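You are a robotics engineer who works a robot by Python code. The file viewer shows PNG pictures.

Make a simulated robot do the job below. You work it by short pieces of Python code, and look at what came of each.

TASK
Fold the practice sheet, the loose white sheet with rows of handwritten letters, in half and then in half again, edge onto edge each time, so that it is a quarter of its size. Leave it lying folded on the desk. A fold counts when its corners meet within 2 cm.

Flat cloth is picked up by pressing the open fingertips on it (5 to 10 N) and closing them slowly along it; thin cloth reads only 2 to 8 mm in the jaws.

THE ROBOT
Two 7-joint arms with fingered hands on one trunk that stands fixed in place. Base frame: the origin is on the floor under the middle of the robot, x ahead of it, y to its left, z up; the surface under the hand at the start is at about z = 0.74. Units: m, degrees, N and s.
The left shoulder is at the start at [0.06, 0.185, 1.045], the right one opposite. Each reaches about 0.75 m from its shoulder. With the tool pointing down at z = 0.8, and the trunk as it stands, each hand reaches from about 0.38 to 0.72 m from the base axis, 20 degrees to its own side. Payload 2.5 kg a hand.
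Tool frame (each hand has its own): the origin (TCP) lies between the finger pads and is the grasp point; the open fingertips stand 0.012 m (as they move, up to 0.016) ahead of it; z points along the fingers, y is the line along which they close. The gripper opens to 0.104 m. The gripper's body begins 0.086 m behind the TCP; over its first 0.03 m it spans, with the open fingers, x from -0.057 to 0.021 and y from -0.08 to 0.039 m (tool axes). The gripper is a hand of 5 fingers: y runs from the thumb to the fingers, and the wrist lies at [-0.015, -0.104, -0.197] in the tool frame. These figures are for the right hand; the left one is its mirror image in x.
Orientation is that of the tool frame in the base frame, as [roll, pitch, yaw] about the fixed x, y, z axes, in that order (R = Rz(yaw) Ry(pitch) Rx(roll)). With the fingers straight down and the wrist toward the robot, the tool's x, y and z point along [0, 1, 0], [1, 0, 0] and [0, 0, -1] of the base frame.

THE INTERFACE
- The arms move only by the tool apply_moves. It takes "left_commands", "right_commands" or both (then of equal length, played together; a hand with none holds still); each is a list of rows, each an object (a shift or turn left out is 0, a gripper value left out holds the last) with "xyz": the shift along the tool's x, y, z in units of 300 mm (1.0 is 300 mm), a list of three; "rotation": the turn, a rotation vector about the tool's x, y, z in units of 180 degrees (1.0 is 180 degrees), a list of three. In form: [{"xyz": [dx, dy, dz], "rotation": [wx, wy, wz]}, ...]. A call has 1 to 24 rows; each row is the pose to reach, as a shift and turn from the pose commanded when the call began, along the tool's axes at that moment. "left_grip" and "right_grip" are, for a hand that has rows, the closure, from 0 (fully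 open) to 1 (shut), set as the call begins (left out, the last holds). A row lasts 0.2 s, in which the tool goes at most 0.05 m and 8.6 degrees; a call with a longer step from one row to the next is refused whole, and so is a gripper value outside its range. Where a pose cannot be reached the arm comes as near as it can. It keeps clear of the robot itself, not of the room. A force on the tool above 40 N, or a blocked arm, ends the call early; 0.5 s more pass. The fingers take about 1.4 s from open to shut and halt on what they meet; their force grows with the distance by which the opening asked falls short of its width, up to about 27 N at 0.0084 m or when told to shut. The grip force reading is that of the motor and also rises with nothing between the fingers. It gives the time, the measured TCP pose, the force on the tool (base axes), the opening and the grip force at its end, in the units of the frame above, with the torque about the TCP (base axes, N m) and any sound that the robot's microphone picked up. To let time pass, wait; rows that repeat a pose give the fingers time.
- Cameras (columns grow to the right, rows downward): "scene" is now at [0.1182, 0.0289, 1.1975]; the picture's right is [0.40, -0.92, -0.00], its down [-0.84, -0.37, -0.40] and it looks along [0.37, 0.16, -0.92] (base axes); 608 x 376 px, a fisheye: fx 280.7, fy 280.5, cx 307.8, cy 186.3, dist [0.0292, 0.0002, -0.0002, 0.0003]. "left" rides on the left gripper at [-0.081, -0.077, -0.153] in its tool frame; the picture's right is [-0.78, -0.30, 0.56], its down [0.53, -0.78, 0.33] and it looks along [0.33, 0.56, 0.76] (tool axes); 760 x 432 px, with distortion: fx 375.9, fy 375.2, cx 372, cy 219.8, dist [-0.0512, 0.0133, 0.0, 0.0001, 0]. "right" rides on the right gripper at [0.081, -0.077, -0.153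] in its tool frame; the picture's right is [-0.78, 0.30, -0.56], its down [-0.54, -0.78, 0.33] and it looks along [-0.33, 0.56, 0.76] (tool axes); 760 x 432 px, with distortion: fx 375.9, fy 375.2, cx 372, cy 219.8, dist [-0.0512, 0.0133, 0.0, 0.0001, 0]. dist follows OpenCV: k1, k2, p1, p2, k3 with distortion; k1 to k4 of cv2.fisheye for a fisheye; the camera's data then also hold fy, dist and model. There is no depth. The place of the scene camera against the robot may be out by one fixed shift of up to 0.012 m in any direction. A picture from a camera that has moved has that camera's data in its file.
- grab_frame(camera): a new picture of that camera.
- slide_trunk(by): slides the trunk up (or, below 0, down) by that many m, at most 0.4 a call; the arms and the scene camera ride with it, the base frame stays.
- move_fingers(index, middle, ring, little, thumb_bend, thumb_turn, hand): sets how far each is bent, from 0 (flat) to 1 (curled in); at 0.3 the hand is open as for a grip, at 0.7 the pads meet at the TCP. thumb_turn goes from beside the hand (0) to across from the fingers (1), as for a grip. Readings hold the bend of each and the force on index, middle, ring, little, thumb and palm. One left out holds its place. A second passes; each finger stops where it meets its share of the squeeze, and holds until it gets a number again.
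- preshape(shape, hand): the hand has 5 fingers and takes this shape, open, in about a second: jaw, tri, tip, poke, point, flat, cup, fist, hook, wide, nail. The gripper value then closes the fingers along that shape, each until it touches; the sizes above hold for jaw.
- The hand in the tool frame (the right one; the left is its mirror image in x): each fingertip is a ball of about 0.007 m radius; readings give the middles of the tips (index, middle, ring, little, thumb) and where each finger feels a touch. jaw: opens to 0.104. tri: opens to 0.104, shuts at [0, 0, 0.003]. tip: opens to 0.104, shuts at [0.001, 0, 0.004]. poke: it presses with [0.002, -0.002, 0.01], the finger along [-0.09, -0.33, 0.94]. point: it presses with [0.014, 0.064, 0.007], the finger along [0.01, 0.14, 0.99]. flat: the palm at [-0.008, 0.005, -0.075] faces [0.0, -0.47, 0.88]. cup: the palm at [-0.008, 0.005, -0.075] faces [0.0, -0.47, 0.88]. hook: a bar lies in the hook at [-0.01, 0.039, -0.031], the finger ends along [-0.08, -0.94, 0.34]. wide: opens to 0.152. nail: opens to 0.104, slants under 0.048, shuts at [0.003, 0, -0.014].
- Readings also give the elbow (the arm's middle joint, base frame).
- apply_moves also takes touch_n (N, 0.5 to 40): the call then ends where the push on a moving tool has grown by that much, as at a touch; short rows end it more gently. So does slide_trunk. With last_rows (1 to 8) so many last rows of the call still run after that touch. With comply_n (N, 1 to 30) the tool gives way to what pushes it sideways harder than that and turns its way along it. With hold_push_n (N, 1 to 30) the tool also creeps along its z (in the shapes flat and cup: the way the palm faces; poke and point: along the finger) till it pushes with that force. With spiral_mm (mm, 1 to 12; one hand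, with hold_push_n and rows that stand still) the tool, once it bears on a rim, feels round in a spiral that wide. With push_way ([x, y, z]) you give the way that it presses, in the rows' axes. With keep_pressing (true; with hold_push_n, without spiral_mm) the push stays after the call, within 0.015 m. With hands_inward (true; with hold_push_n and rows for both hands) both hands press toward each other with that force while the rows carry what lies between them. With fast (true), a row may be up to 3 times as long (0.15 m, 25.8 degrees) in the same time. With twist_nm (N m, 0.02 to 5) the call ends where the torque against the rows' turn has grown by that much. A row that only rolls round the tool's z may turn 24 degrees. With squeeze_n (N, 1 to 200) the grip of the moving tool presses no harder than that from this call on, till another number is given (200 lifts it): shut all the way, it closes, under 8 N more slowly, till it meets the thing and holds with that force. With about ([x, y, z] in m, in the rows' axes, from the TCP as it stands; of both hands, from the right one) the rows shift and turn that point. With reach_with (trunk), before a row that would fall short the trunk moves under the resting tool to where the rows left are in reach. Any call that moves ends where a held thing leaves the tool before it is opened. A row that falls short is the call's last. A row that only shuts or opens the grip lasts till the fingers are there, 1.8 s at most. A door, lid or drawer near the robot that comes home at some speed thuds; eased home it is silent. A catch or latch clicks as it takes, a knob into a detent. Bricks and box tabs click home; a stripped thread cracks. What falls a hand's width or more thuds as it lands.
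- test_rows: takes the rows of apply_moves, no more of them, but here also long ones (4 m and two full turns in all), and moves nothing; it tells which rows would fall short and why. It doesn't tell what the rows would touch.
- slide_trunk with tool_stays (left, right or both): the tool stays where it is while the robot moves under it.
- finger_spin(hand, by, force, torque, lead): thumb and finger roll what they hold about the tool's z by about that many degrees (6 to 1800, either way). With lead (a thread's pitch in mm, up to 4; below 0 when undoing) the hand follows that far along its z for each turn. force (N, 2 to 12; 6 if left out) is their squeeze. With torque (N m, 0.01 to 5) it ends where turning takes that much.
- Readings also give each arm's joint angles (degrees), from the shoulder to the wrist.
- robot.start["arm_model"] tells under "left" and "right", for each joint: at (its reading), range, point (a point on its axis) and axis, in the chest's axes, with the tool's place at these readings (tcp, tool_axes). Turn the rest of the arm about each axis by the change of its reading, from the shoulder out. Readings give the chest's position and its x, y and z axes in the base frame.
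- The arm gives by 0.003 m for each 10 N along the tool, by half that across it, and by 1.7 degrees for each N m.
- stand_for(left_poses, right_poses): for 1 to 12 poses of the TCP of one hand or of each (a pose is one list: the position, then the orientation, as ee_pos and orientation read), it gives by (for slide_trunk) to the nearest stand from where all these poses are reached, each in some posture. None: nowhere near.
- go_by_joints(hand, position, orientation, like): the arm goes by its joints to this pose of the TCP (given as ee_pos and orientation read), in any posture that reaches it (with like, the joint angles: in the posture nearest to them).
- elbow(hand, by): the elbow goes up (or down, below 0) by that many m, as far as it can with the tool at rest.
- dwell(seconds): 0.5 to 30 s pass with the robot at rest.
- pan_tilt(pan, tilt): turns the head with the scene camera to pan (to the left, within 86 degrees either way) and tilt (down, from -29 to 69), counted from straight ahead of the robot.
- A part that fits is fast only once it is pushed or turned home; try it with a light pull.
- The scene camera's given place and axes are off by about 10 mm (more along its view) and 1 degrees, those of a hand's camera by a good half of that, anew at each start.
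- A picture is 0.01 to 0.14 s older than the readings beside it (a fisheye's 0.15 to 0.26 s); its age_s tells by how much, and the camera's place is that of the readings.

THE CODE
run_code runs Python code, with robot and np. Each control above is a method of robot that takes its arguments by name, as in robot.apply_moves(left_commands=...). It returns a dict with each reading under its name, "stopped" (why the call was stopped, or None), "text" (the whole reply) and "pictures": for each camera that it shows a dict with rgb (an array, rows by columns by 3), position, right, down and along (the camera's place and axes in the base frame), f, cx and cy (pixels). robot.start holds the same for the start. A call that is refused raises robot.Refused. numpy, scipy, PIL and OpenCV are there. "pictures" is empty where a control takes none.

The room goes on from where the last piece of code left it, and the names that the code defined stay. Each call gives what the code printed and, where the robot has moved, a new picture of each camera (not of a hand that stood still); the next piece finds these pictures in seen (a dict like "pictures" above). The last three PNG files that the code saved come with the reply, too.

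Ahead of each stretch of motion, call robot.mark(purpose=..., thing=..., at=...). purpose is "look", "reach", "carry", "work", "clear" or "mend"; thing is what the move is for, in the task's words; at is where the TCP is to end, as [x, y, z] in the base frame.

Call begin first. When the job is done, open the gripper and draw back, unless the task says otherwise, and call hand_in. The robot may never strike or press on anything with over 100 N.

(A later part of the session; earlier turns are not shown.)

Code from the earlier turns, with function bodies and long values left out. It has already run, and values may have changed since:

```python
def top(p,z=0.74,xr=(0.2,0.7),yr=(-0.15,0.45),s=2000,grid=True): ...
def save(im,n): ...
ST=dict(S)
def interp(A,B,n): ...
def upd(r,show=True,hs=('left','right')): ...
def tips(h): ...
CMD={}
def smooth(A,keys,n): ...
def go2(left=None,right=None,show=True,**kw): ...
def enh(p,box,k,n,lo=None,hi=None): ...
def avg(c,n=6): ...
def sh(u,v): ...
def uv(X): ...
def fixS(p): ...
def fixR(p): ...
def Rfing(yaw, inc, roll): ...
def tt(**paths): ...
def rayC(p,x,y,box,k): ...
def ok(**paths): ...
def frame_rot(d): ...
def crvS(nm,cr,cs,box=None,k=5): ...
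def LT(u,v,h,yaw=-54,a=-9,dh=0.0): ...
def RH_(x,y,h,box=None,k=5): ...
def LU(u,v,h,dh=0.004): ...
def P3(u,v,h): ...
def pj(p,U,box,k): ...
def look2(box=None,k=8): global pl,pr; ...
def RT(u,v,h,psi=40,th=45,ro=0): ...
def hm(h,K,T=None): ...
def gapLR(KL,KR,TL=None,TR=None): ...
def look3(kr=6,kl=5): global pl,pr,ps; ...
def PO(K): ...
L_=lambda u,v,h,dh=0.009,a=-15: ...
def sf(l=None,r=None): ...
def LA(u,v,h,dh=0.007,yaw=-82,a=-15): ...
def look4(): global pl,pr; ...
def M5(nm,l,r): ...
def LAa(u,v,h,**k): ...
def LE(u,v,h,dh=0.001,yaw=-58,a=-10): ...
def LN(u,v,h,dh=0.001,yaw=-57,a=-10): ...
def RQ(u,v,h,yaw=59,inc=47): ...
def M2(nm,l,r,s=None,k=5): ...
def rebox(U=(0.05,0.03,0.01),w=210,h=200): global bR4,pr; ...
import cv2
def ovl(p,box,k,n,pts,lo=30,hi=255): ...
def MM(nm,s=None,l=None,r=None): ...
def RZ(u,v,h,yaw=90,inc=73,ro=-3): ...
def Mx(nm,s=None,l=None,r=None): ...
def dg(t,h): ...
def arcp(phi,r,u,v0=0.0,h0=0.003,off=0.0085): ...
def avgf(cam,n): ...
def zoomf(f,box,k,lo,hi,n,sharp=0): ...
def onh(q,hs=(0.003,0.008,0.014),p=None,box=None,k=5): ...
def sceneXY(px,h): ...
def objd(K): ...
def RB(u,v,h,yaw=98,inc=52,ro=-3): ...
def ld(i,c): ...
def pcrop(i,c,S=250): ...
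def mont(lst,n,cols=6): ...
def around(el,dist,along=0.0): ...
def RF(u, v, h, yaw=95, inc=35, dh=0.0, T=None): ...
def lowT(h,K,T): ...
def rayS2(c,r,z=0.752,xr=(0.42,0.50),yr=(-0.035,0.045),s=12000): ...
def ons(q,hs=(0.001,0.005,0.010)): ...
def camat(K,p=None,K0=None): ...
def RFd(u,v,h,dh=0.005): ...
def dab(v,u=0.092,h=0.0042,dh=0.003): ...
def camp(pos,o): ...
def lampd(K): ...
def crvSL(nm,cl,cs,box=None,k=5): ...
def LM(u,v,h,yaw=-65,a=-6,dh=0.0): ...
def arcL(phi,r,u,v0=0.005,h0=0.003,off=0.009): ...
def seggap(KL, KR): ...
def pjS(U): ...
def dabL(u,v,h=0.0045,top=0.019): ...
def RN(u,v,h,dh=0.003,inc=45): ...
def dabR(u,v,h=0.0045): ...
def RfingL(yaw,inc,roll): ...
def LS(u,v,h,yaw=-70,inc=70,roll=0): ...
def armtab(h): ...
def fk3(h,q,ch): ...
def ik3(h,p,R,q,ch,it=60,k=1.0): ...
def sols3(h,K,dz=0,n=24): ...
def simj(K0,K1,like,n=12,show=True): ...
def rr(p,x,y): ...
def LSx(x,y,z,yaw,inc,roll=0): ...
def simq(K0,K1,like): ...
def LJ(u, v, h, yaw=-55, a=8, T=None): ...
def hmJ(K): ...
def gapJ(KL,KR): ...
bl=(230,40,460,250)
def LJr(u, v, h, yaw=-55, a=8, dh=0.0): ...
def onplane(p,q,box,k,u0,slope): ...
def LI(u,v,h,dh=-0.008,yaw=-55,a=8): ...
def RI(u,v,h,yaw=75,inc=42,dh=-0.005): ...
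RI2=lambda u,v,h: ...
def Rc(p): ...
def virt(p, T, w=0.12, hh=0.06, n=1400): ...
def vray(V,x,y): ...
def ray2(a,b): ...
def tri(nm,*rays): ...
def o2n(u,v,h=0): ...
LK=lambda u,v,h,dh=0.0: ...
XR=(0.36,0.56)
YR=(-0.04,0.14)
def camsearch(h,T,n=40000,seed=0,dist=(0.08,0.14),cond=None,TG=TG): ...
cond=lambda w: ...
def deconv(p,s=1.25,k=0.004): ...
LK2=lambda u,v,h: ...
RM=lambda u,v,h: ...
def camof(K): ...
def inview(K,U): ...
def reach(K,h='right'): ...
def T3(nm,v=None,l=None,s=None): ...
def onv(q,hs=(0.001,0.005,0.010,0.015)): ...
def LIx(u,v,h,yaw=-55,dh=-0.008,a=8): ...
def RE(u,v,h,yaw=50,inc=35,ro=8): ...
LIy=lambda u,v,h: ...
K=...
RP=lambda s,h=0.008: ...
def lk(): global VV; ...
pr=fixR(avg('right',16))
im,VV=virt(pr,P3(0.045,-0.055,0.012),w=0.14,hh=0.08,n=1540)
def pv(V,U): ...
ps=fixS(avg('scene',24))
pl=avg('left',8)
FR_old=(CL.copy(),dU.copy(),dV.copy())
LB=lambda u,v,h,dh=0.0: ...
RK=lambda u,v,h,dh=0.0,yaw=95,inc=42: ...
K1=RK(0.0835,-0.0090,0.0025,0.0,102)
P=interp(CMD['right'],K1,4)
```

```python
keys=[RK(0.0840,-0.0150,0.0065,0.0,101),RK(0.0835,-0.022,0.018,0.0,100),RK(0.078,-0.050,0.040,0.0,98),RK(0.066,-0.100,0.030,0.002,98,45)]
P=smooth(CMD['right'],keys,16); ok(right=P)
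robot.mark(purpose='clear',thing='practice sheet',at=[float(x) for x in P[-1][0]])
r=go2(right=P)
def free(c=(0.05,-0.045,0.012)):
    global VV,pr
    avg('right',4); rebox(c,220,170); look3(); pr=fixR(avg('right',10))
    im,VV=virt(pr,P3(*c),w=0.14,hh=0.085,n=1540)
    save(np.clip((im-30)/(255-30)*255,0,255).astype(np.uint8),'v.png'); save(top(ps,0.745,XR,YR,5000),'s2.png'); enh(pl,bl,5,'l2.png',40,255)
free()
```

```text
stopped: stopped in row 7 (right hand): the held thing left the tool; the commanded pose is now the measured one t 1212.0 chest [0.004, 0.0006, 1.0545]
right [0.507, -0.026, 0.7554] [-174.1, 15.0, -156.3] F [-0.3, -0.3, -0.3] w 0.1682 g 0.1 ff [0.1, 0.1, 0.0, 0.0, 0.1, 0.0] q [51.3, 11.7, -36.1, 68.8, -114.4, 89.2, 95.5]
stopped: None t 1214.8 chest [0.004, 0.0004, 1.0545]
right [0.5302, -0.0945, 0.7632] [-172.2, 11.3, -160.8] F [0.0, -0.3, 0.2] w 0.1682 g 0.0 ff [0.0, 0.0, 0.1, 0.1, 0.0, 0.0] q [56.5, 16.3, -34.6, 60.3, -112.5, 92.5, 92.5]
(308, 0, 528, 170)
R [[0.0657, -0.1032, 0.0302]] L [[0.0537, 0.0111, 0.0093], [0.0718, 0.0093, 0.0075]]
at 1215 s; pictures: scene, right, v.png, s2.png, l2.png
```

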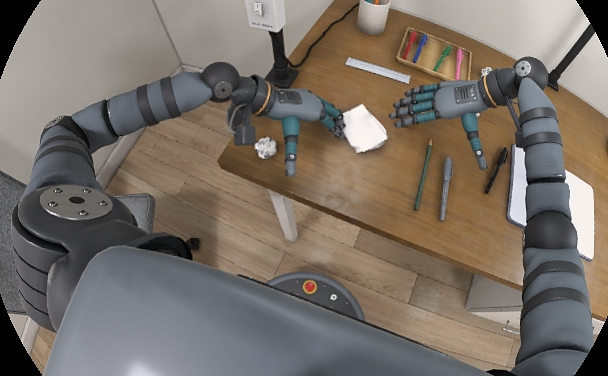

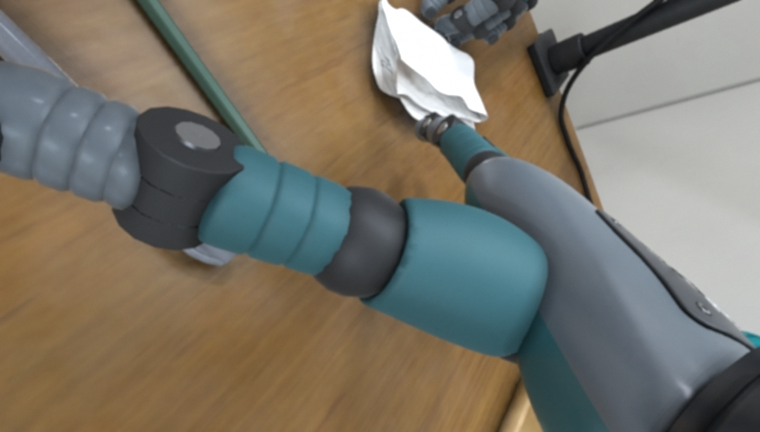

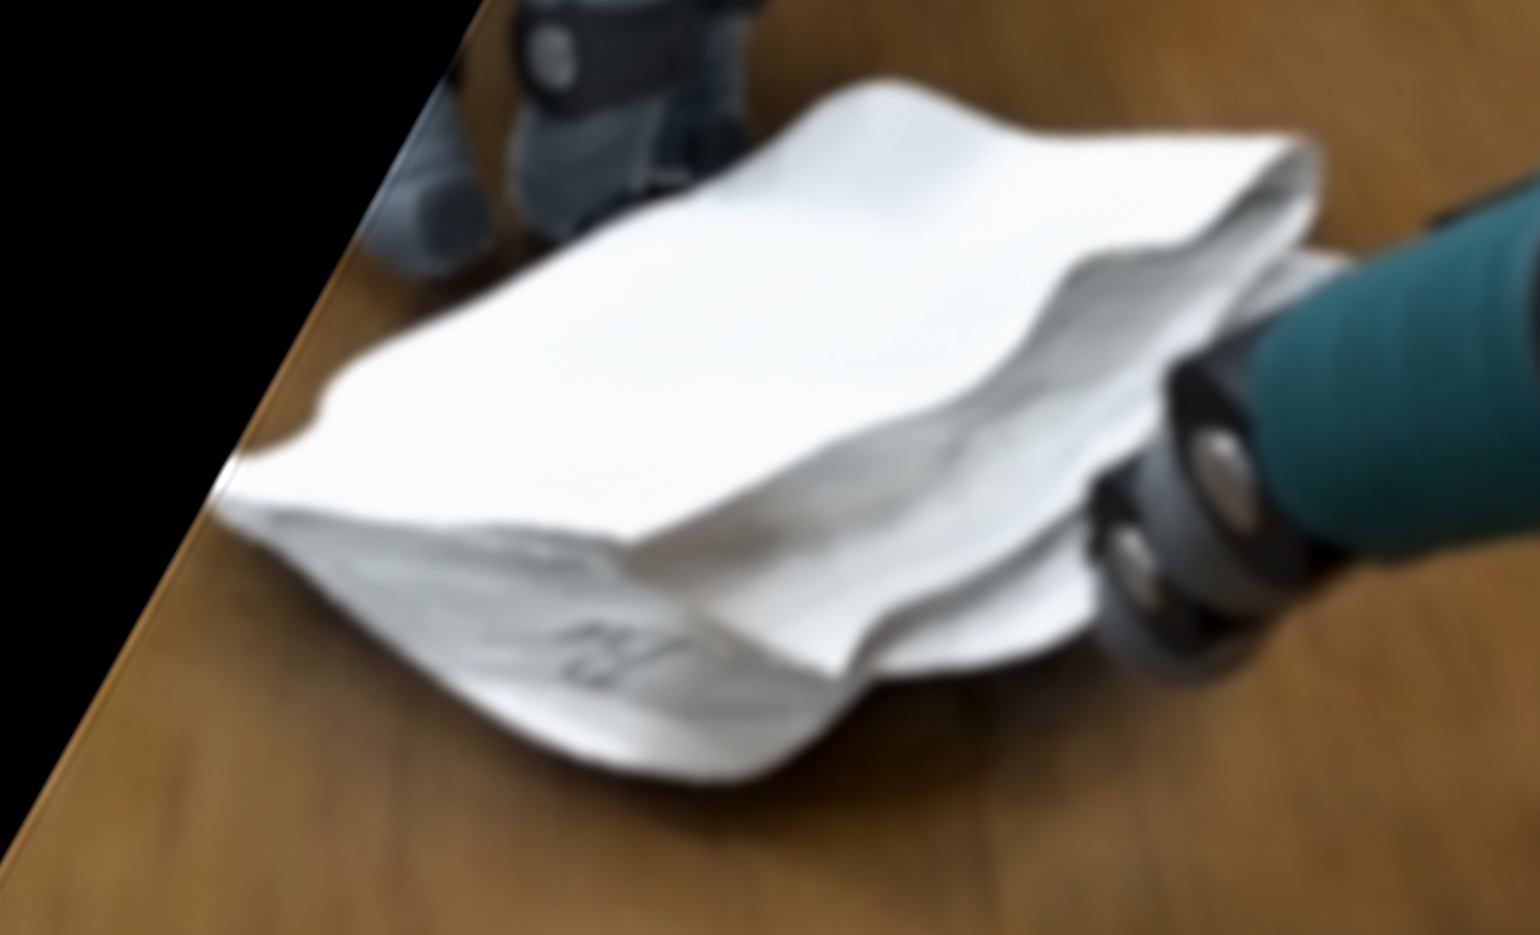

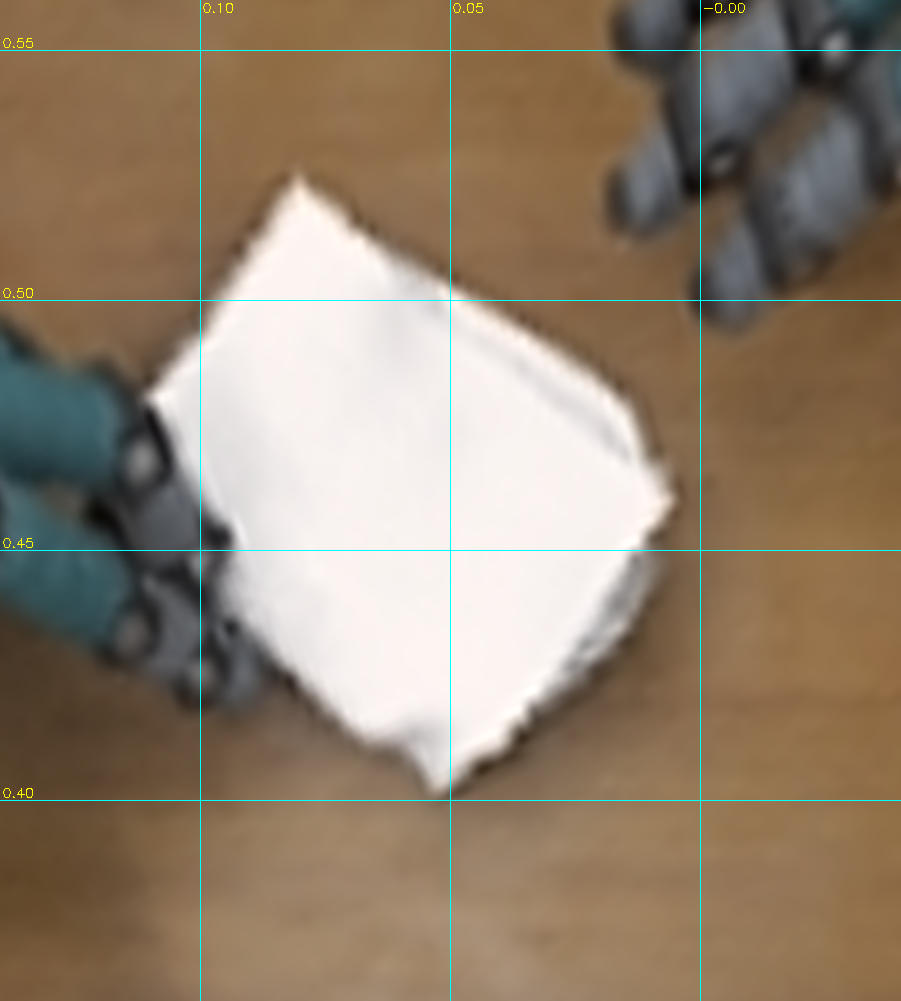

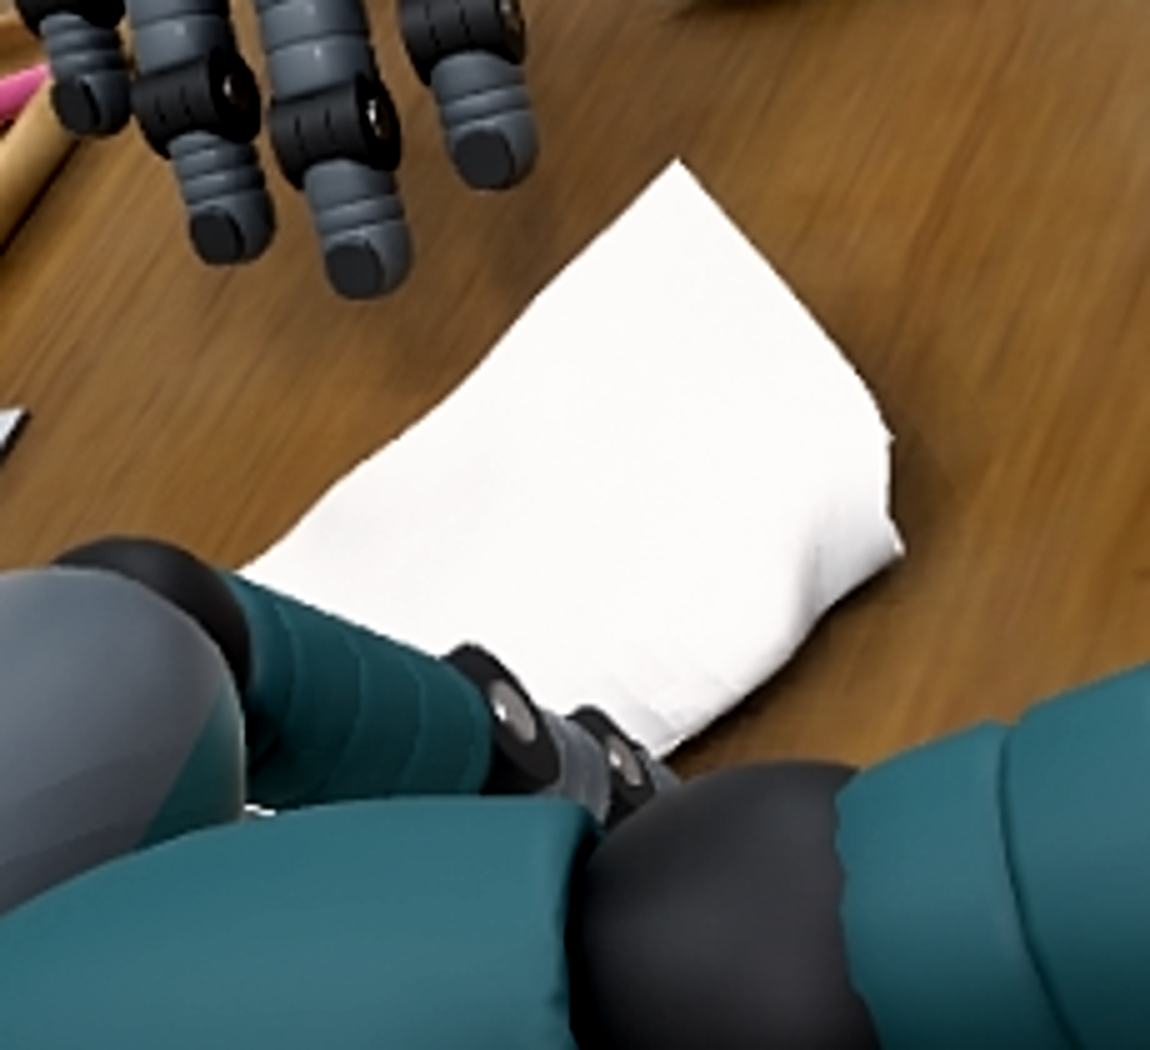

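```python
T3('LR',v=(625,543),l=(678,158)); T3('LR',v=(625,543),s=(675,497)); T3('LR',l=(678,158),s=(675,497))
T3('UR',v=(838,678),s=(675,497))
T3('CR',v=(1305,140),s=(297,175))
T3('outer',l=(903,553),s=(438,795)); T3('inner',l=(893,436),s=(505,748))
for nm,q in dict(LL=(740,783),LLb=(620,778),UR=(838,678),UL2=(900,677),UL3=(1060,648)).items(): print(nm,onv(q))
for q in [(625,397),(650,580),(635,625)]: print(q,ons(q))
print(ST['left_wrist_force'],ST['left_finger forces'])
```

```text
LR [16.1, -67.6, 32.3] [1.1, 1.1]
LR [14.5, -67.2, 31.2] [0.8, 0.8]
LR [15.4, -67.4, 31.9] [2.0, 2.0]
UR [26.0, -76.3, 15.4] [3.4, 3.4]
CR [112.1, -52.5, 25.3] [1.8, 1.8]
outer [13.4, -7.2, 4.1] [2.1, 2.1]
inner [8.6, -21.0, 9.9] [1.3, 1.3]
LL [[27, -67, 1], [24, -70, 5], [20, -75, 10], [16, -80, 15]]
LLb [[20, -60, 1], [17, -63, 5], [13, -68, 10], [10, -73, 15]]
UR [[43, -62, 1], [40, -66, 5], [35, -70, 10], [31, -75, 15]]
UL2 [[47, -65, 1], [44, -69, 5], [39, -74, 10], [34, -78, 15]]
UL3 [[61, -72, 1], [57, -75, 5], [52, -80, 10], [47, -84, 15]]
(625, 397) [[52, -87, 1], [50, -85, 5], [47, -82, 10]]
(650, 580) [[20, -68, 1], [18, -66, 5], [15, -63, 10]]
(635, 625) [[15, -60, 1], [13, -58, 5], [10, -56, 10]]
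[0.1, -1.2, 1.4] [0.1, 2.0, 0.0, 0.0, 0.0, 0.0]
at 1215 s; pictures: none, as the robot has not moved
```

```python
CL,dU,dV=[x.copy() for x in FR_old]
for nm,q in dict(N1=(625,397),m1=(560,355),m2=(500,320),m3=(450,288),LRc=(675,497),LLn=(635,625),LLc=(652,575),CR=(297,175),out=(438,795)).items(): print(nm,ons(q,(0.002,0.006,0.011,0.031)))
for nm,q in dict(LL=(740,783),LLb=(620,778),UR=(838,678),UL2=(900,677),UL3=(1060,648)).items(): print(nm,onv(q))
T3('LR',v=(625,543),l=(678,158)); print(uv(tips('left')).round(4),uv(tips('right')).round(4))
```

```text
N1 [[40, -81, 2], [38, -78, 6], [36, -75, 11], [26, -63, 31]]
m1 [[56, -79, 2], [54, -76, 6], [51, -73, 11], [41, -61, 31]]
m2 [[69, -77, 2], [67, -74, 6], [65, -71, 11], [54, -59, 31]]
m3 [[81, -75, 2], [79, -73, 6], [76, -70, 11], [65, -57, 31]]
LRc [[20, -72, 2], [18, -69, 6], [16, -66, 11], [7, -54, 31]]
LLn [[9, -47, 2], [8, -44, 6], [6, -42, 11], [-3, -31, 31]]
LLc [[13, -57, 2], [11, -54, 6], [9, -51, 11], [1, -40, 31]]
CR [[119, -73, 2], [117, -71, 6], [114, -68, 11], [101, -55, 31]]
out [[18, 5, 2], [16, 7, 6], [14, 9, 11], [6, 18, 31]]
LL [[20, -57, 1], [16, -60, 5], [12, -63, 10], [7, -67, 15]]
LLb [[15, -48, 1], [11, -51, 5], [6, -55, 10], [2, -59, 15]]
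UR [[37, -55, 1], [33, -58, 5], [27, -62, 10], [22, -65, 15]]
UL2 [[40, -60, 1], [36, -62, 5], [30, -66, 10], [25, -69, 15]]
UL3 [[52, -69, 1], [48, -71, 5], [42, -75, 10], [36, -78, 15]]
LR [9.2, -55.3, 32.3] [1.1, 1.1]
[[ 0.0624  0.0139  0.0093]
 [ 0.0797  0.0084  0.0075]
 [ 0.0937  0.0053  0.0076]
 [ 0.1167  0.0068  0.0239]
 [-0.0034  0.1468  0.0898]] [[ 0.0252 -0.095   0.0315]
 [ 0.0504 -0.1004  0.0302]
 [ 0.0632 -0.118   0.0394]
 [ 0.0694 -0.144   0.0594]
 [-0.1372 -0.1521  0.0953]]
at 1215 s; pictures: none, as the robot has not moved
```

```python
TT=np.array(ST['right_fingertips']); tb=np.array([0.025,-0.03,-0.1]); tax=(TT[4]-tb)/np.linalg.norm(TT[4]-tb); print(TT[4],tax,np.linalg.norm(TT[4]-tb))
def RT(u,v,h,yaw,inc,ro):
    R=Rfing(yaw,inc,ro); return (np.r_[sh(u,v),0.74+h]-R@TT[4],R)
for yaw in (60,70,80):
  for inc in (10,20,30):
    for ro in (-5,-10,-15,-20,-25):
        K=RT(0.046,-0.066,0.009,yaw,inc,ro); a=K[1]@tax
        A,ra=hm('right',K,TT); z=A[:,2]-0.74-ra; nt=np.linalg.norm(A-(K[0]+K[1]@TT[4]),axis=1)>0.045
        over=(A[:,1]-ra<-0.075)&(A[:,0]<0.54)
        if z[nt].min()<0.006 or z[:40].min()<0.012: continue
        print(yaw,inc,ro,'thumb head',round(np.degrees(np.arctan2(a[1],a[0]))),'incl',round(np.degrees(np.arcsin(-a[2]))),'zmin',z[nt].min().round(3),'fing',z[:40].min().round(3),'over',z[over].min().round(3),min(objd(K).values()),reach(K)[:40],camof(K).round(3))
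print(inview(K,np.ravel(uv(K[0]+K[1]@TT[4]))))
```

```text
[ 0.1068 -0.0466 -0.0894] [ 0.9722 -0.1973  0.126 ] 0.08413774420555856
60 10 -5 thumb head 158 incl 17 zmin 0.008 fing 0.014 over 0.041 0.019 ok [-0.006 -0.098  0.053]
60 10 -10 thumb head 159 incl 22 zmin 0.012 fing 0.022 over 0.051 0.029 ok [-0.006 -0.095  0.054]
60 10 -15 thumb head 160 incl 26 zmin 0.017 fing 0.03 over 0.061 0.042 ok [-0.006 -0.092  0.056]
60 10 -20 thumb head 161 incl 31 zmin 0.02 fing 0.037 over 0.069 0.055 ok [-0.007 -0.089  0.057]
60 10 -25 thumb head 163 incl 36 zmin 0.024 fing 0.044 over 0.077 0.069 ok [-0.007 -0.085  0.058]
60 20 -25 thumb head 170 incl 33 zmin 0.018 fing 0.018 over 0.092 0.054 ok [ 0.002 -0.084  0.067]
Traceback (most recent call last):
  File "code835", line 11, in <module>
    print(yaw,inc,ro,'thumb head',round(np.degrees(np.arctan2(a[1],a[0]))),'incl',round(np.degrees(np.arcsin(-a[2]))),'zmin',z[nt].min().round(3),'fing',z[:40].min().round(3),'over',z[over].min().round(3),min(objd(K).values()),reach(K)[:40],camof(K).round(3))
                                                                                                                                                                                      ~~~~~~~~~~~^^
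ValueError: zero-size array to reduction operation minimum which has no identity
at 1215 s; pictures: scene
```

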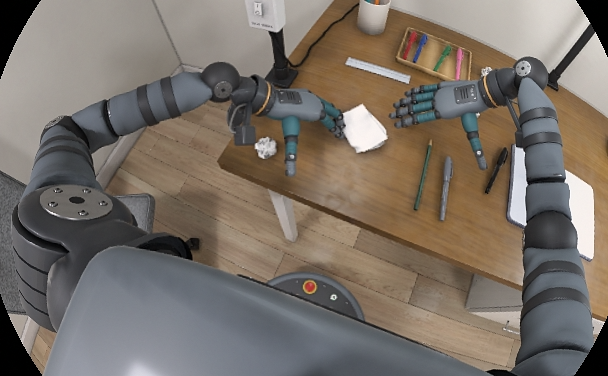

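```python
robot.mark(purpose='mend',thing='practice sheet',at=[float(x) for x in RT(0.050,-0.095,0.012,65,10,-8)[0]])
upd(robot.move_fingers(thumb_bend=0.18,hand='right'),False)
TT=np.array(ST['right_fingertips']); tax=(TT[4]-tb)/np.linalg.norm(TT[4]-tb); print(TT[4],tax,ST['right_bend'])
for yaw in (70,80):
  for inc in (4,10,16):
    for ro in (-4,-8,-12,-16):
        K=RT(0.046,-0.066,0.009,yaw,inc,ro); a=K[1]@tax
        A,ra=hm('right',K,TT); z=A[:,2]-0.74-ra; nt=np.linalg.norm(A-(K[0]+K[1]@TT[4]),axis=1)>0.045
        over=(A[:,1]-ra<-0.075)&(A[:,0]<0.54)
        if z[nt].min()<0.004 or z[:40].min()<0.010: continue
        print(yaw,inc,ro,'thumb head',round(np.degrees(np.arctan2(a[1],a[0]))),'incl',round(np.degrees(np.arcsin(-a[2]))),'zmin',z[nt].min().round(3),'fing',z[:40].min().round(3),'over',z[over].min().round(3) if over.any() else None,min(objd(K).values()),reach(K)[:50],camof(K).round(3))
print(inview(K,np.ravel(uv(K[0]+K[1]@TT[4]))))
```

```text
[ 0.1083 -0.0364 -0.0856] [ 0.9826 -0.0755  0.1699] [0.0, 0.0, 0.0, 0.01, 0.24, 0.01]
70 4 -4 thumb head 158 incl 15 zmin 0.005 fing 0.018 over 0.021 0.036 rt: row 1 (row 1: the arm is stretched; short by 0 [-0.013 -0.114  0.043]
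70 4 -8 thumb head 159 incl 19 zmin 0.01 fing 0.024 over 0.022 0.043 rt: row 1 (row 1: joint 4 at its end (1 is at the  [-0.013 -0.112  0.045]
70 4 -12 thumb head 159 incl 22 zmin 0.013 fing 0.031 over 0.023 0.051 rt: row 1 (row 1: the arm is stretched; short by 0 [-0.014 -0.11   0.047]
70 4 -16 thumb head 159 incl 26 zmin 0.017 fing 0.037 over 0.024 0.061 ok [-0.015 -0.107  0.048]
70 10 -4 thumb head 160 incl 15 zmin 0.006 fing 0.011 over 0.029 0.035 rt: row 1 (row 1: the arm is stretched; short by 0 [-0.009 -0.112  0.051]
70 10 -8 thumb head 161 incl 19 zmin 0.01 fing 0.018 over 0.03 0.04 rt: row 1 (row 1: the arm is stretched; short by 0 [-0.01  -0.11   0.052]
70 10 -12 thumb head 161 incl 22 zmin 0.013 fing 0.024 over 0.032 0.047 rt: row 1 (row 1: the arm is stretched; short by 0 [-0.01  -0.108  0.054]
70 10 -16 thumb head 162 incl 26 zmin 0.017 fing 0.03 over 0.061 0.055 ok [-0.011 -0.106  0.055]
70 16 -12 thumb head 164 incl 22 zmin 0.013 fing 0.013 over None 0.043 rt: row 1 (row 1: the arm is stretched; short by 0 [-0.005 -0.107  0.061]
70 16 -16 thumb head 165 incl 26 zmin 0.016 fing 0.018 over None 0.051 ok [-0.006 -0.104  0.062]
80 4 -4 thumb head 168 incl 15 zmin 0.005 fing 0.018 over 0.021 0.032 rt: row 1 (row 1: the arm is stretched; short by 0 [-0.004 -0.123  0.043]
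80 4 -8 thumb head 169 incl 19 zmin 0.01 fing 0.024 over 0.022 0.041 rt: row 1 (row 1: the arm is stretched; short by 0 [-0.005 -0.121  0.045]
80 4 -12 thumb head 169 incl 22 zmin 0.013 fing 0.031 over 0.023 0.05 rt: row 1 (row 1: the arm is stretched; short by 0 [-0.006 -0.119  0.047]
80 4 -16 thumb head 169 incl 26 zmin 0.017 fing 0.037 over 0.024 0.059 rt: row 1 (row 1: the arm is stretched; short by 0 [-0.007 -0.117  0.048]
80 10 -4 thumb head 170 incl 15 zmin 0.006 fing 0.011 over 0.029 0.044 rt: row 1 (row 1: the arm is stretched; short by 0 [-0.    -0.121  0.051]
80 10 -8 thumb head 171 incl 19 zmin 0.01 fing 0.018 over 0.03 0.052 rt: row 1 (row 1: the arm is stretched; short by 0 [-0.001 -0.119  0.052]
80 10 -12 thumb head 171 incl 22 zmin 0.013 fing 0.024 over 0.032 0.058 rt: row 1 (row 1: the arm is stretched; short by 0 [-0.002 -0.117  0.054]
80 10 -16 thumb head 172 incl 26 zmin 0.017 fing 0.03 over 0.033 0.066 rt: row 1 (row 1: the arm is stretched; short by 0 [-0.003 -0.115  0.055]
80 16 -12 thumb head 174 incl 22 zmin 0.013 fing 0.013 over None 0.057 rt: row 1 (row 1: joint 4 at its end (1 is at the  [ 0.003 -0.115  0.061]
80 16 -16 thumb head 175 incl 26 zmin 0.016 fing 0.018 over None 0.064 rt: row 1 (row 1: joint 4 at its end (1 is at the  [ 0.002 -0.113  0.062]
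[101.  90.]
at 1216 s; pictures: scene, right
```

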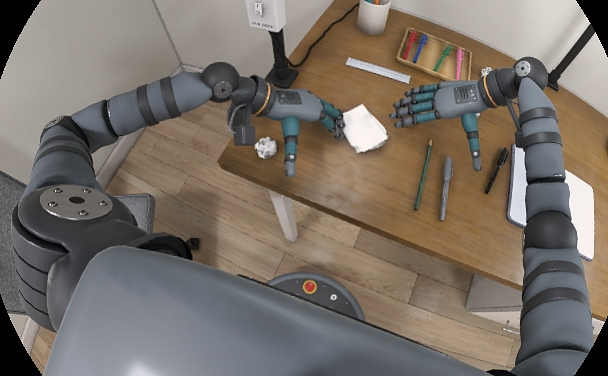

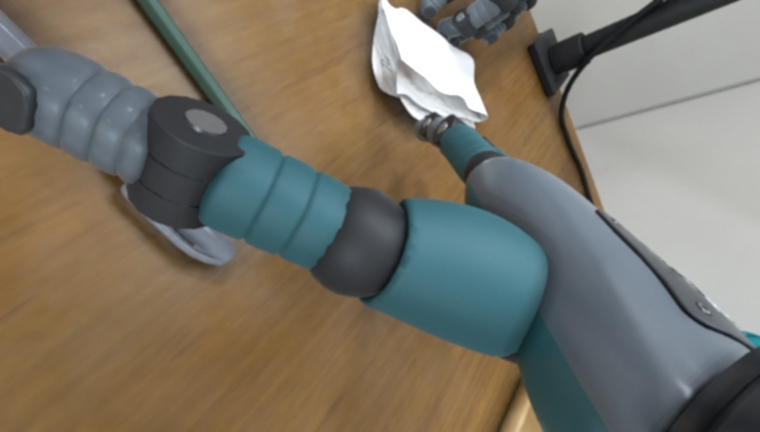

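```python
RTa=lambda u,v,h,yaw=60,inc=8,ro=-9: RT(u,v,h,yaw,inc,ro)
K=RTa(0.052,-0.097,0.012); A,ra=hm('right',K,TT); z=A[:,2]-0.74-ra; print(z.min(),objd(K),camof(K))
PL=smooth(CMD['left'],[LK2(0.078,0.016,0.018),LK2(0.075,0.004,0.026),LK2(0.072,-0.004,0.016),LK2(0.072,-0.004,0.0055)],20)
PR=smooth(CMD['right'],[RT(-0.04,-0.15,0.060,82,28,-4),RT(0.035,-0.125,0.030,65,13,-9),K],20)
zz=[];oo=[]
for k_ in PR:
    A,ra=hm('right',k_,TT); z=A[:,2]-0.74-ra; over=(A[:,1]-ra<-0.075)&(A[:,0]<0.54); zz.append((round(z.min(),3),round(z[over].min(),3) if over.any() else None,min(objd(k_).values())))
print(zz); print([ (np.ravel(uv(k_[0]+k_[1]@TT[0]))*1000).round().tolist() for k_ in PR[::3]]); print([(camof(k_)*1000).round().tolist() for k_ in PR[::3]])
print(tt(left=PL,right=PR),min(gapJ(a,b) for a,b in zip(PL,PR)))
```

```text
0.0030000000000000113 {'eraser': 0.041, 'ball2': 0.169, 'tray1': 0.016, 'tray2': 0.026, 'tray3': 0.062} [-0.0119 -0.1308  0.0534]
[(np.float64(0.02), np.float64(0.065), 0.114), (np.float64(0.019), np.float64(0.062), 0.11), (np.float64(0.018), np.float64(0.06), 0.104), (np.float64(0.017), np.float64(0.062), 0.094), (np.float64(0.016), np.float64(0.066), 0.083), (np.float64(0.016), np.float64(0.063), 0.072), (np.float64(0.015), np.float64(0.06), 0.061), (np.float64(0.015), np.float64(0.057), 0.049), (np.float64(0.016), np.float64(0.054), 0.039), (np.float64(0.019), np.float64(0.051), 0.031), (np.float64(0.022), np.float64(0.048), 0.026), (np.float64(0.027), np.float64(0.045), 0.021), (np.float64(0.031), np.float64(0.044), 0.016), (np.float64(0.034), np.float64(0.078), 0.016), (np.float64(0.031), np.float64(0.071), 0.018), (np.float64(0.026), np.float64(0.062), 0.019), (np.float64(0.02), np.float64(0.054), 0.019), (np.float64(0.014), np.float64(0.046), 0.018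), (np.float64(0.008), np.float64(0.038), 0.017), (np.float64(0.003), np.float64(0.031), 0.016)]
[[33.0, -96.0, 31.0], [58.0, -109.0, 28.0], [92.0, -129.0, 26.0], [131.0, -153.0, 29.0], [170.0, -172.0, 40.0], [198.0, -176.0, 46.0], [210.0, -165.0, 43.0]]
[[-133.0, -176.0, 163.0], [-118.0, -184.0, 150.0], [-96.0, -193.0, 135.0], [-71.0, -198.0, 121.0], [-46.0, -193.0, 105.0], [-26.0, -171.0, 84.0], [-14.0, -140.0, 60.0]]
right hand would fall short: row 7, 8, 9, 10, 11, 12, 13, 14, 15, 16, 17, 18, 19, 20 (row 7: the arm is stretched; short by 0.003 m and 1.0 degrees; the last pose is in reach with the trunk moved by - 0.0824
at 1216 s; pictures: scene
```

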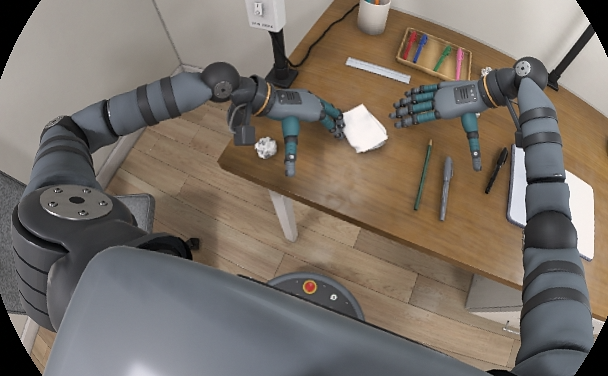

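```python
for yaw,inc,ro in ((56,8,-9),(53,8,-9),(53,10,-11),(50,8,-9)):
    K=RT(0.052,-0.094,0.012,yaw,inc,ro)
    PR=smooth(CMD['right'],[RT(-0.075,-0.115,0.075,78,32,-3),RT(0.015,-0.110,0.036,yaw+2,15,ro),K],20)
    zz=[]
    for k_ in PR:
        A,ra=hm('right',k_,TT); z=A[:,2]-0.74-ra; over=(A[:,1]-ra<-0.075)&(A[:,0]<0.54); zz.append((z[:40].min(),z[over].min() if over.any() else 1,min(objd(k_).values())))
    a=K[1]@tax
    print(yaw,inc,ro,round(np.degrees(np.arctan2(a[1],a[0]))),np.min(zz,0).round(3),tt(left=PL,right=PR)[:150])
print([ (np.ravel(uv(k_[0]+k_[1]@TT[0]))*1000).round().tolist() for k_ in PR[::2]]); print([(camof(k_)*1000).round().tolist() for k_ in PR[::2]]); print([ (np.ravel(uv(k_[0]+k_[1]@TT[4]))*1000).round().tolist() for k_ in PR[::2]])
```

```text
56 8 -9 146 [0.018 0.031 0.015] every row is in reach
53 8 -9 143 [0.019 0.031 0.013] every row is in reach
53 10 -11 144 [0.017 0.034 0.013] every row is in reach
50 8 -9 140 [0.019 0.031 0.013] every row is in reach
[[31.0, -93.0, 31.0], [43.0, -96.0, 31.0], [58.0, -101.0, 30.0], [74.0, -111.0, 31.0], [91.0, -129.0, 33.0], [107.0, -153.0, 37.0], [125.0, -177.0, 43.0], [145.0, -193.0, 47.0], [167.0, -195.0, 47.0], [189.0, -189.0, 43.0]]
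[[-135.0, -173.0, 164.0], [-130.0, -168.0, 158.0], [-123.0, -165.0, 152.0], [-115.0, -162.0, 146.0], [-106.0, -160.0, 140.0], [-98.0, -158.0, 133.0], [-86.0, -153.0, 123.0], [-69.0, -146.0, 107.0], [-48.0, -135.0, 86.0], [-27.0, -122.0, 63.0]]
[[-128.0, -137.0, 89.0], [-120.0, -130.0, 85.0], [-108.0, -123.0, 81.0], [-94.0, -117.0, 79.0], [-78.0, -115.0, 76.0], [-60.0, -116.0, 71.0], [-39.0, -118.0, 64.0], [-13.0, -117.0, 52.0], [14.0, -110.0, 36.0], [40.0, -99.0, 20.0]]
at 1216 s; pictures: scene
```

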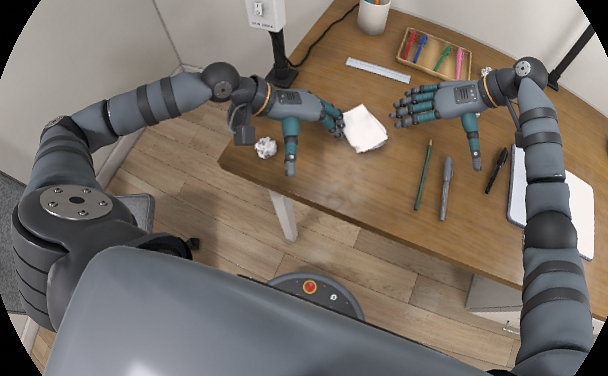

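```python
RTa=lambda u,v,h,yaw=56,inc=8,ro=-9: RT(u,v,h,yaw,inc,ro)
K=RTa(0.052,-0.096,0.013)
PR=smooth(CMD['right'],[RT(-0.075,-0.115,0.075,78,32,-3),RT(0.015,-0.110,0.038,58,15,-9),K],20); ok(left=PL,right=PR)
robot.mark(purpose='mend',thing='practice sheet',at=[float(x) for x in K[0]])
r=go2(left=PL,right=PR)
print(uv(tips('right')).round(4).tolist(),uv(tips('left')[:3]).round(4).tolist())
def lt():
    global pr,ps,pl,VV
    avg('right',3); pr=fixR(avg('right',8)); ps=fixS(avg('scene',8))
    save(cv2.resize(np.clip(np.array(pr['rgb'],float),0,255).astype(np.uint8)[0:300,0:420],None,fx=3.3,fy=3.3,interpolation=cv2.INTER_CUBIC),'r.png')
    save(top(ps,0.745,XR,YR,5000),'s2.png')
    im,VV=virt(pr,P3(0.040,-0.068,0.012),w=0.08,hh=0.055,n=1200); save(np.clip(im,0,255).astype(np.uint8),'v.png')
lt()
```

```text
stopped: None t 1220.8 chest [0.0041, 0.0007, 1.0545]
left [0.3909, 0.1147, 0.744] [171.1, 6.6, 50.8] F [-0.2, -0.1, 2.0] w 0.1547 g 0.0 ff [0.0, 0.1, 0.1, 0.1, 0.1, 0.1] q [27.7, 62.0, -50.0, 123.4, 52.5, -42.8, 18.3]
right [0.6416, 0.0157, 0.7161] [149.5, 9.7, 147.3] F [0.1, 0.9, -0.4] w 0.1608 g 0.1 ff [0.0, 0.0, 0.0, 0.1, 0.0, 0.0] q [54.5, -2.2, -13.1, 22.3, -97.9, 44.6, 82.2]
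[[0.2094, -0.1704, 0.0429], [0.2225, -0.1922, 0.0474], [0.2153, -0.2146, 0.0498], [0.1933, -0.2393, 0.0542], [0.053, -0.0977, 0.0114]] [[0.0537, -0.0031, 0.0108], [0.0709, -0.0055, 0.0095], [0.0871, -0.0046, 0.0101]]
at 1221 s; pictures: scene, right, left, r.png, s2.png, v.png
```

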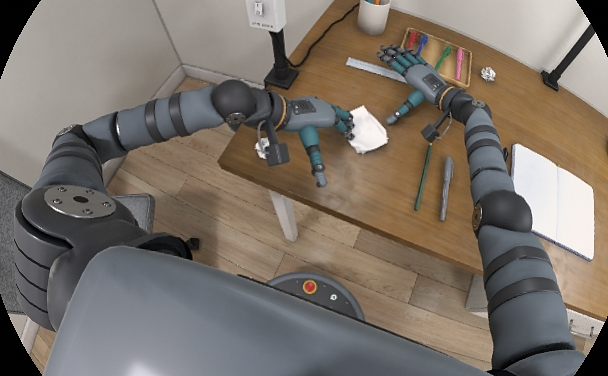

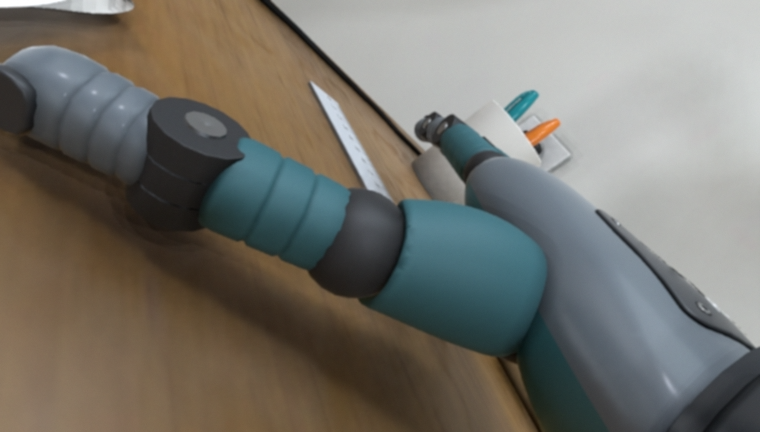

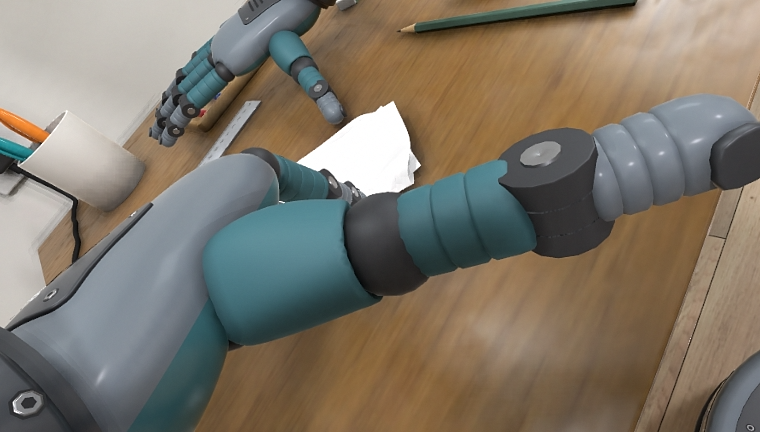

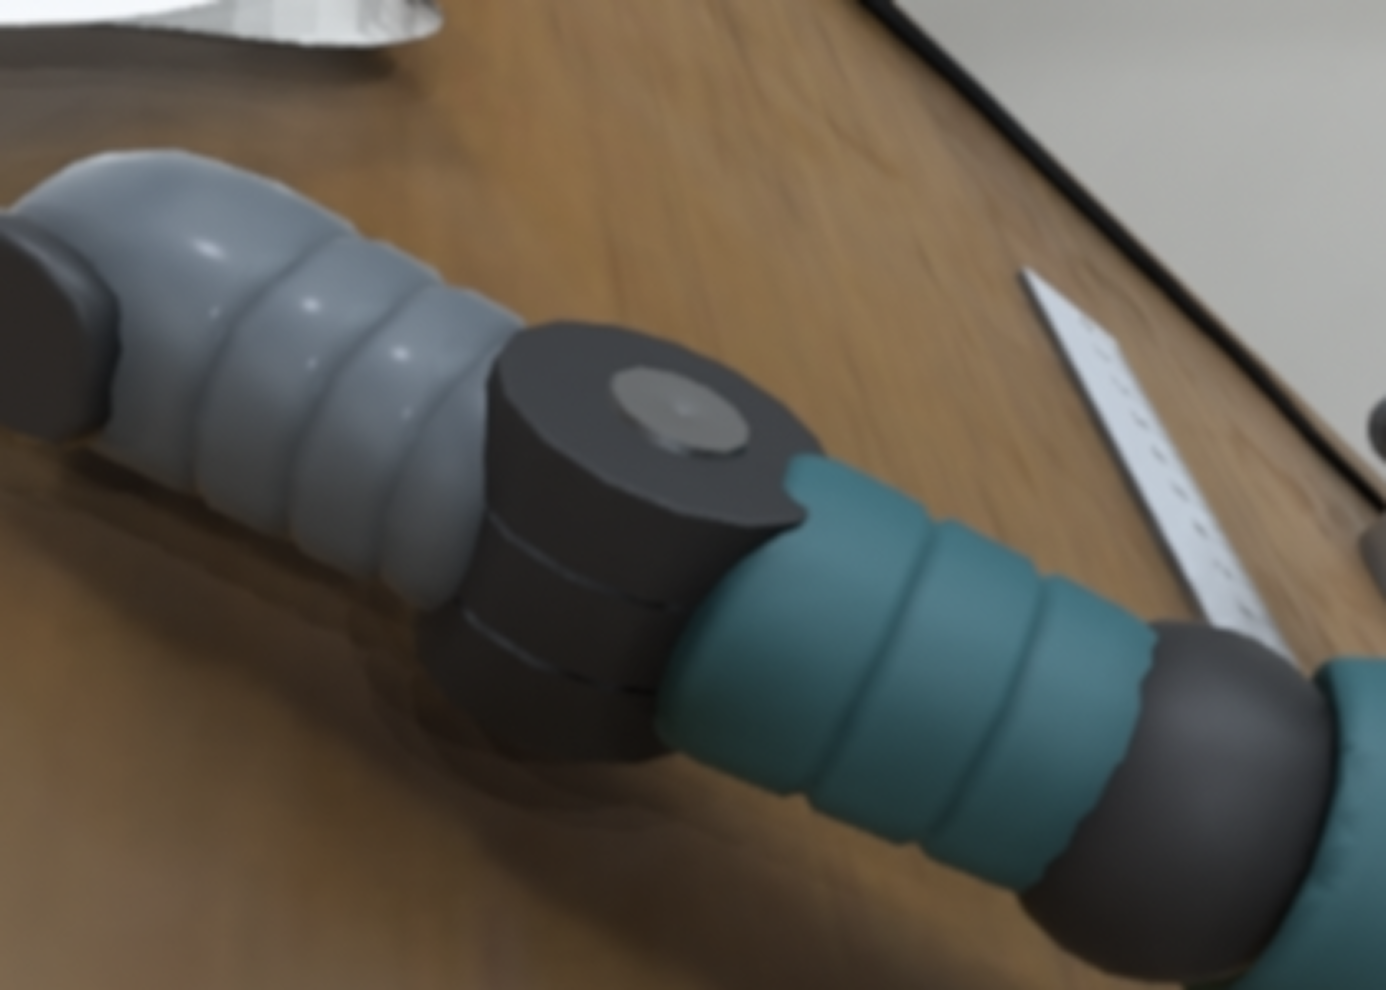

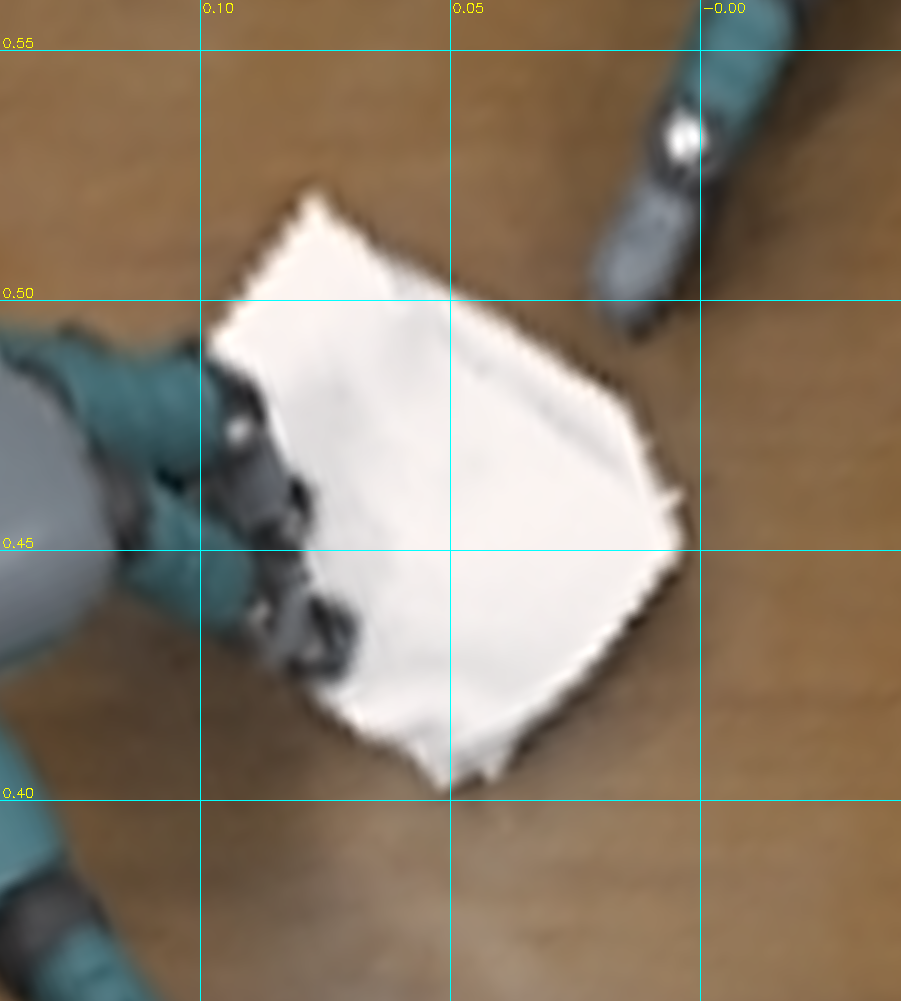

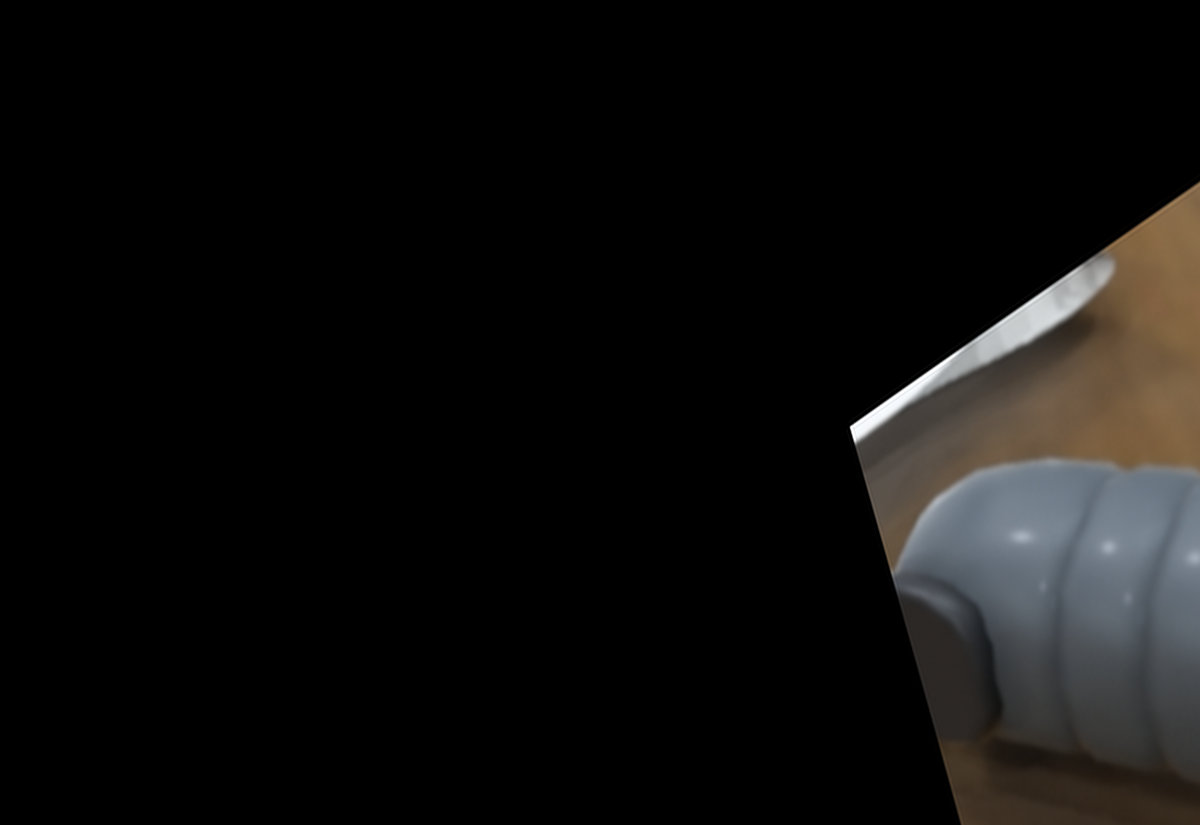

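```python
U4=np.ravel(uv(tips('right')[4])); print('thumb px scene',pjS(U4),'right',pj(pr,U4,(0,0,760,432),1))
for q in [(1,8),(30,7),(55,3)]:
    o,d=rayC(pr,q[0],q[1],(0,0,760,432),1)
    print(q,[(np.ravel(uv(o+d*(0.74+h-o[2])/d[2]))*1000).round().tolist() for h in (0.002,0.006,0.010,0.014)])
for q in [(625,400),(560,355),(500,322),(660,470),(682,545)]: print(q,ons(q,(0.004,0.008,0.012,0.02)))
pl=avg('left',6); enh(pl,(280,60,440,200),7,'l2.png',40,255)
print(ST['left_wrist_force'])
```

```text
thumb px scene [631. 252.] right [97. 86.]
(1, 8) [[65.0, -71.0, 2.0], [59.0, -75.0, 6.0], [52.0, -80.0, 10.0], [46.0, -84.0, 14.0]]
(30, 7) [[73.0, -70.0, 2.0], [66.0, -74.0, 6.0], [59.0, -79.0, 10.0], [52.0, -83.0, 14.0]]
(55, 3) [[82.0, -67.0, 2.0], [74.0, -72.0, 6.0], [67.0, -77.0, 10.0], [59.0, -82.0, 14.0]]
(625, 400) [[39, -79, 4], [37, -77, 8], [35, -74, 12], [31, -69, 20]]
(560, 355) [[55, -78, 4], [53, -75, 8], [51, -73, 12], [46, -68, 20]]
(500, 322) [[68, -75, 4], [66, -73, 8], [64, -70, 12], [59, -65, 20]]
(660, 470) [[24, -73, 4], [23, -70, 8], [21, -68, 12], [17, -63, 20]]
(682, 545) [[11, -64, 4], [10, -62, 8], [8, -59, 12], [5, -54, 20]]
[-0.2, -0.1, 2.0]
at 1221 s; pictures: l2.png
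```

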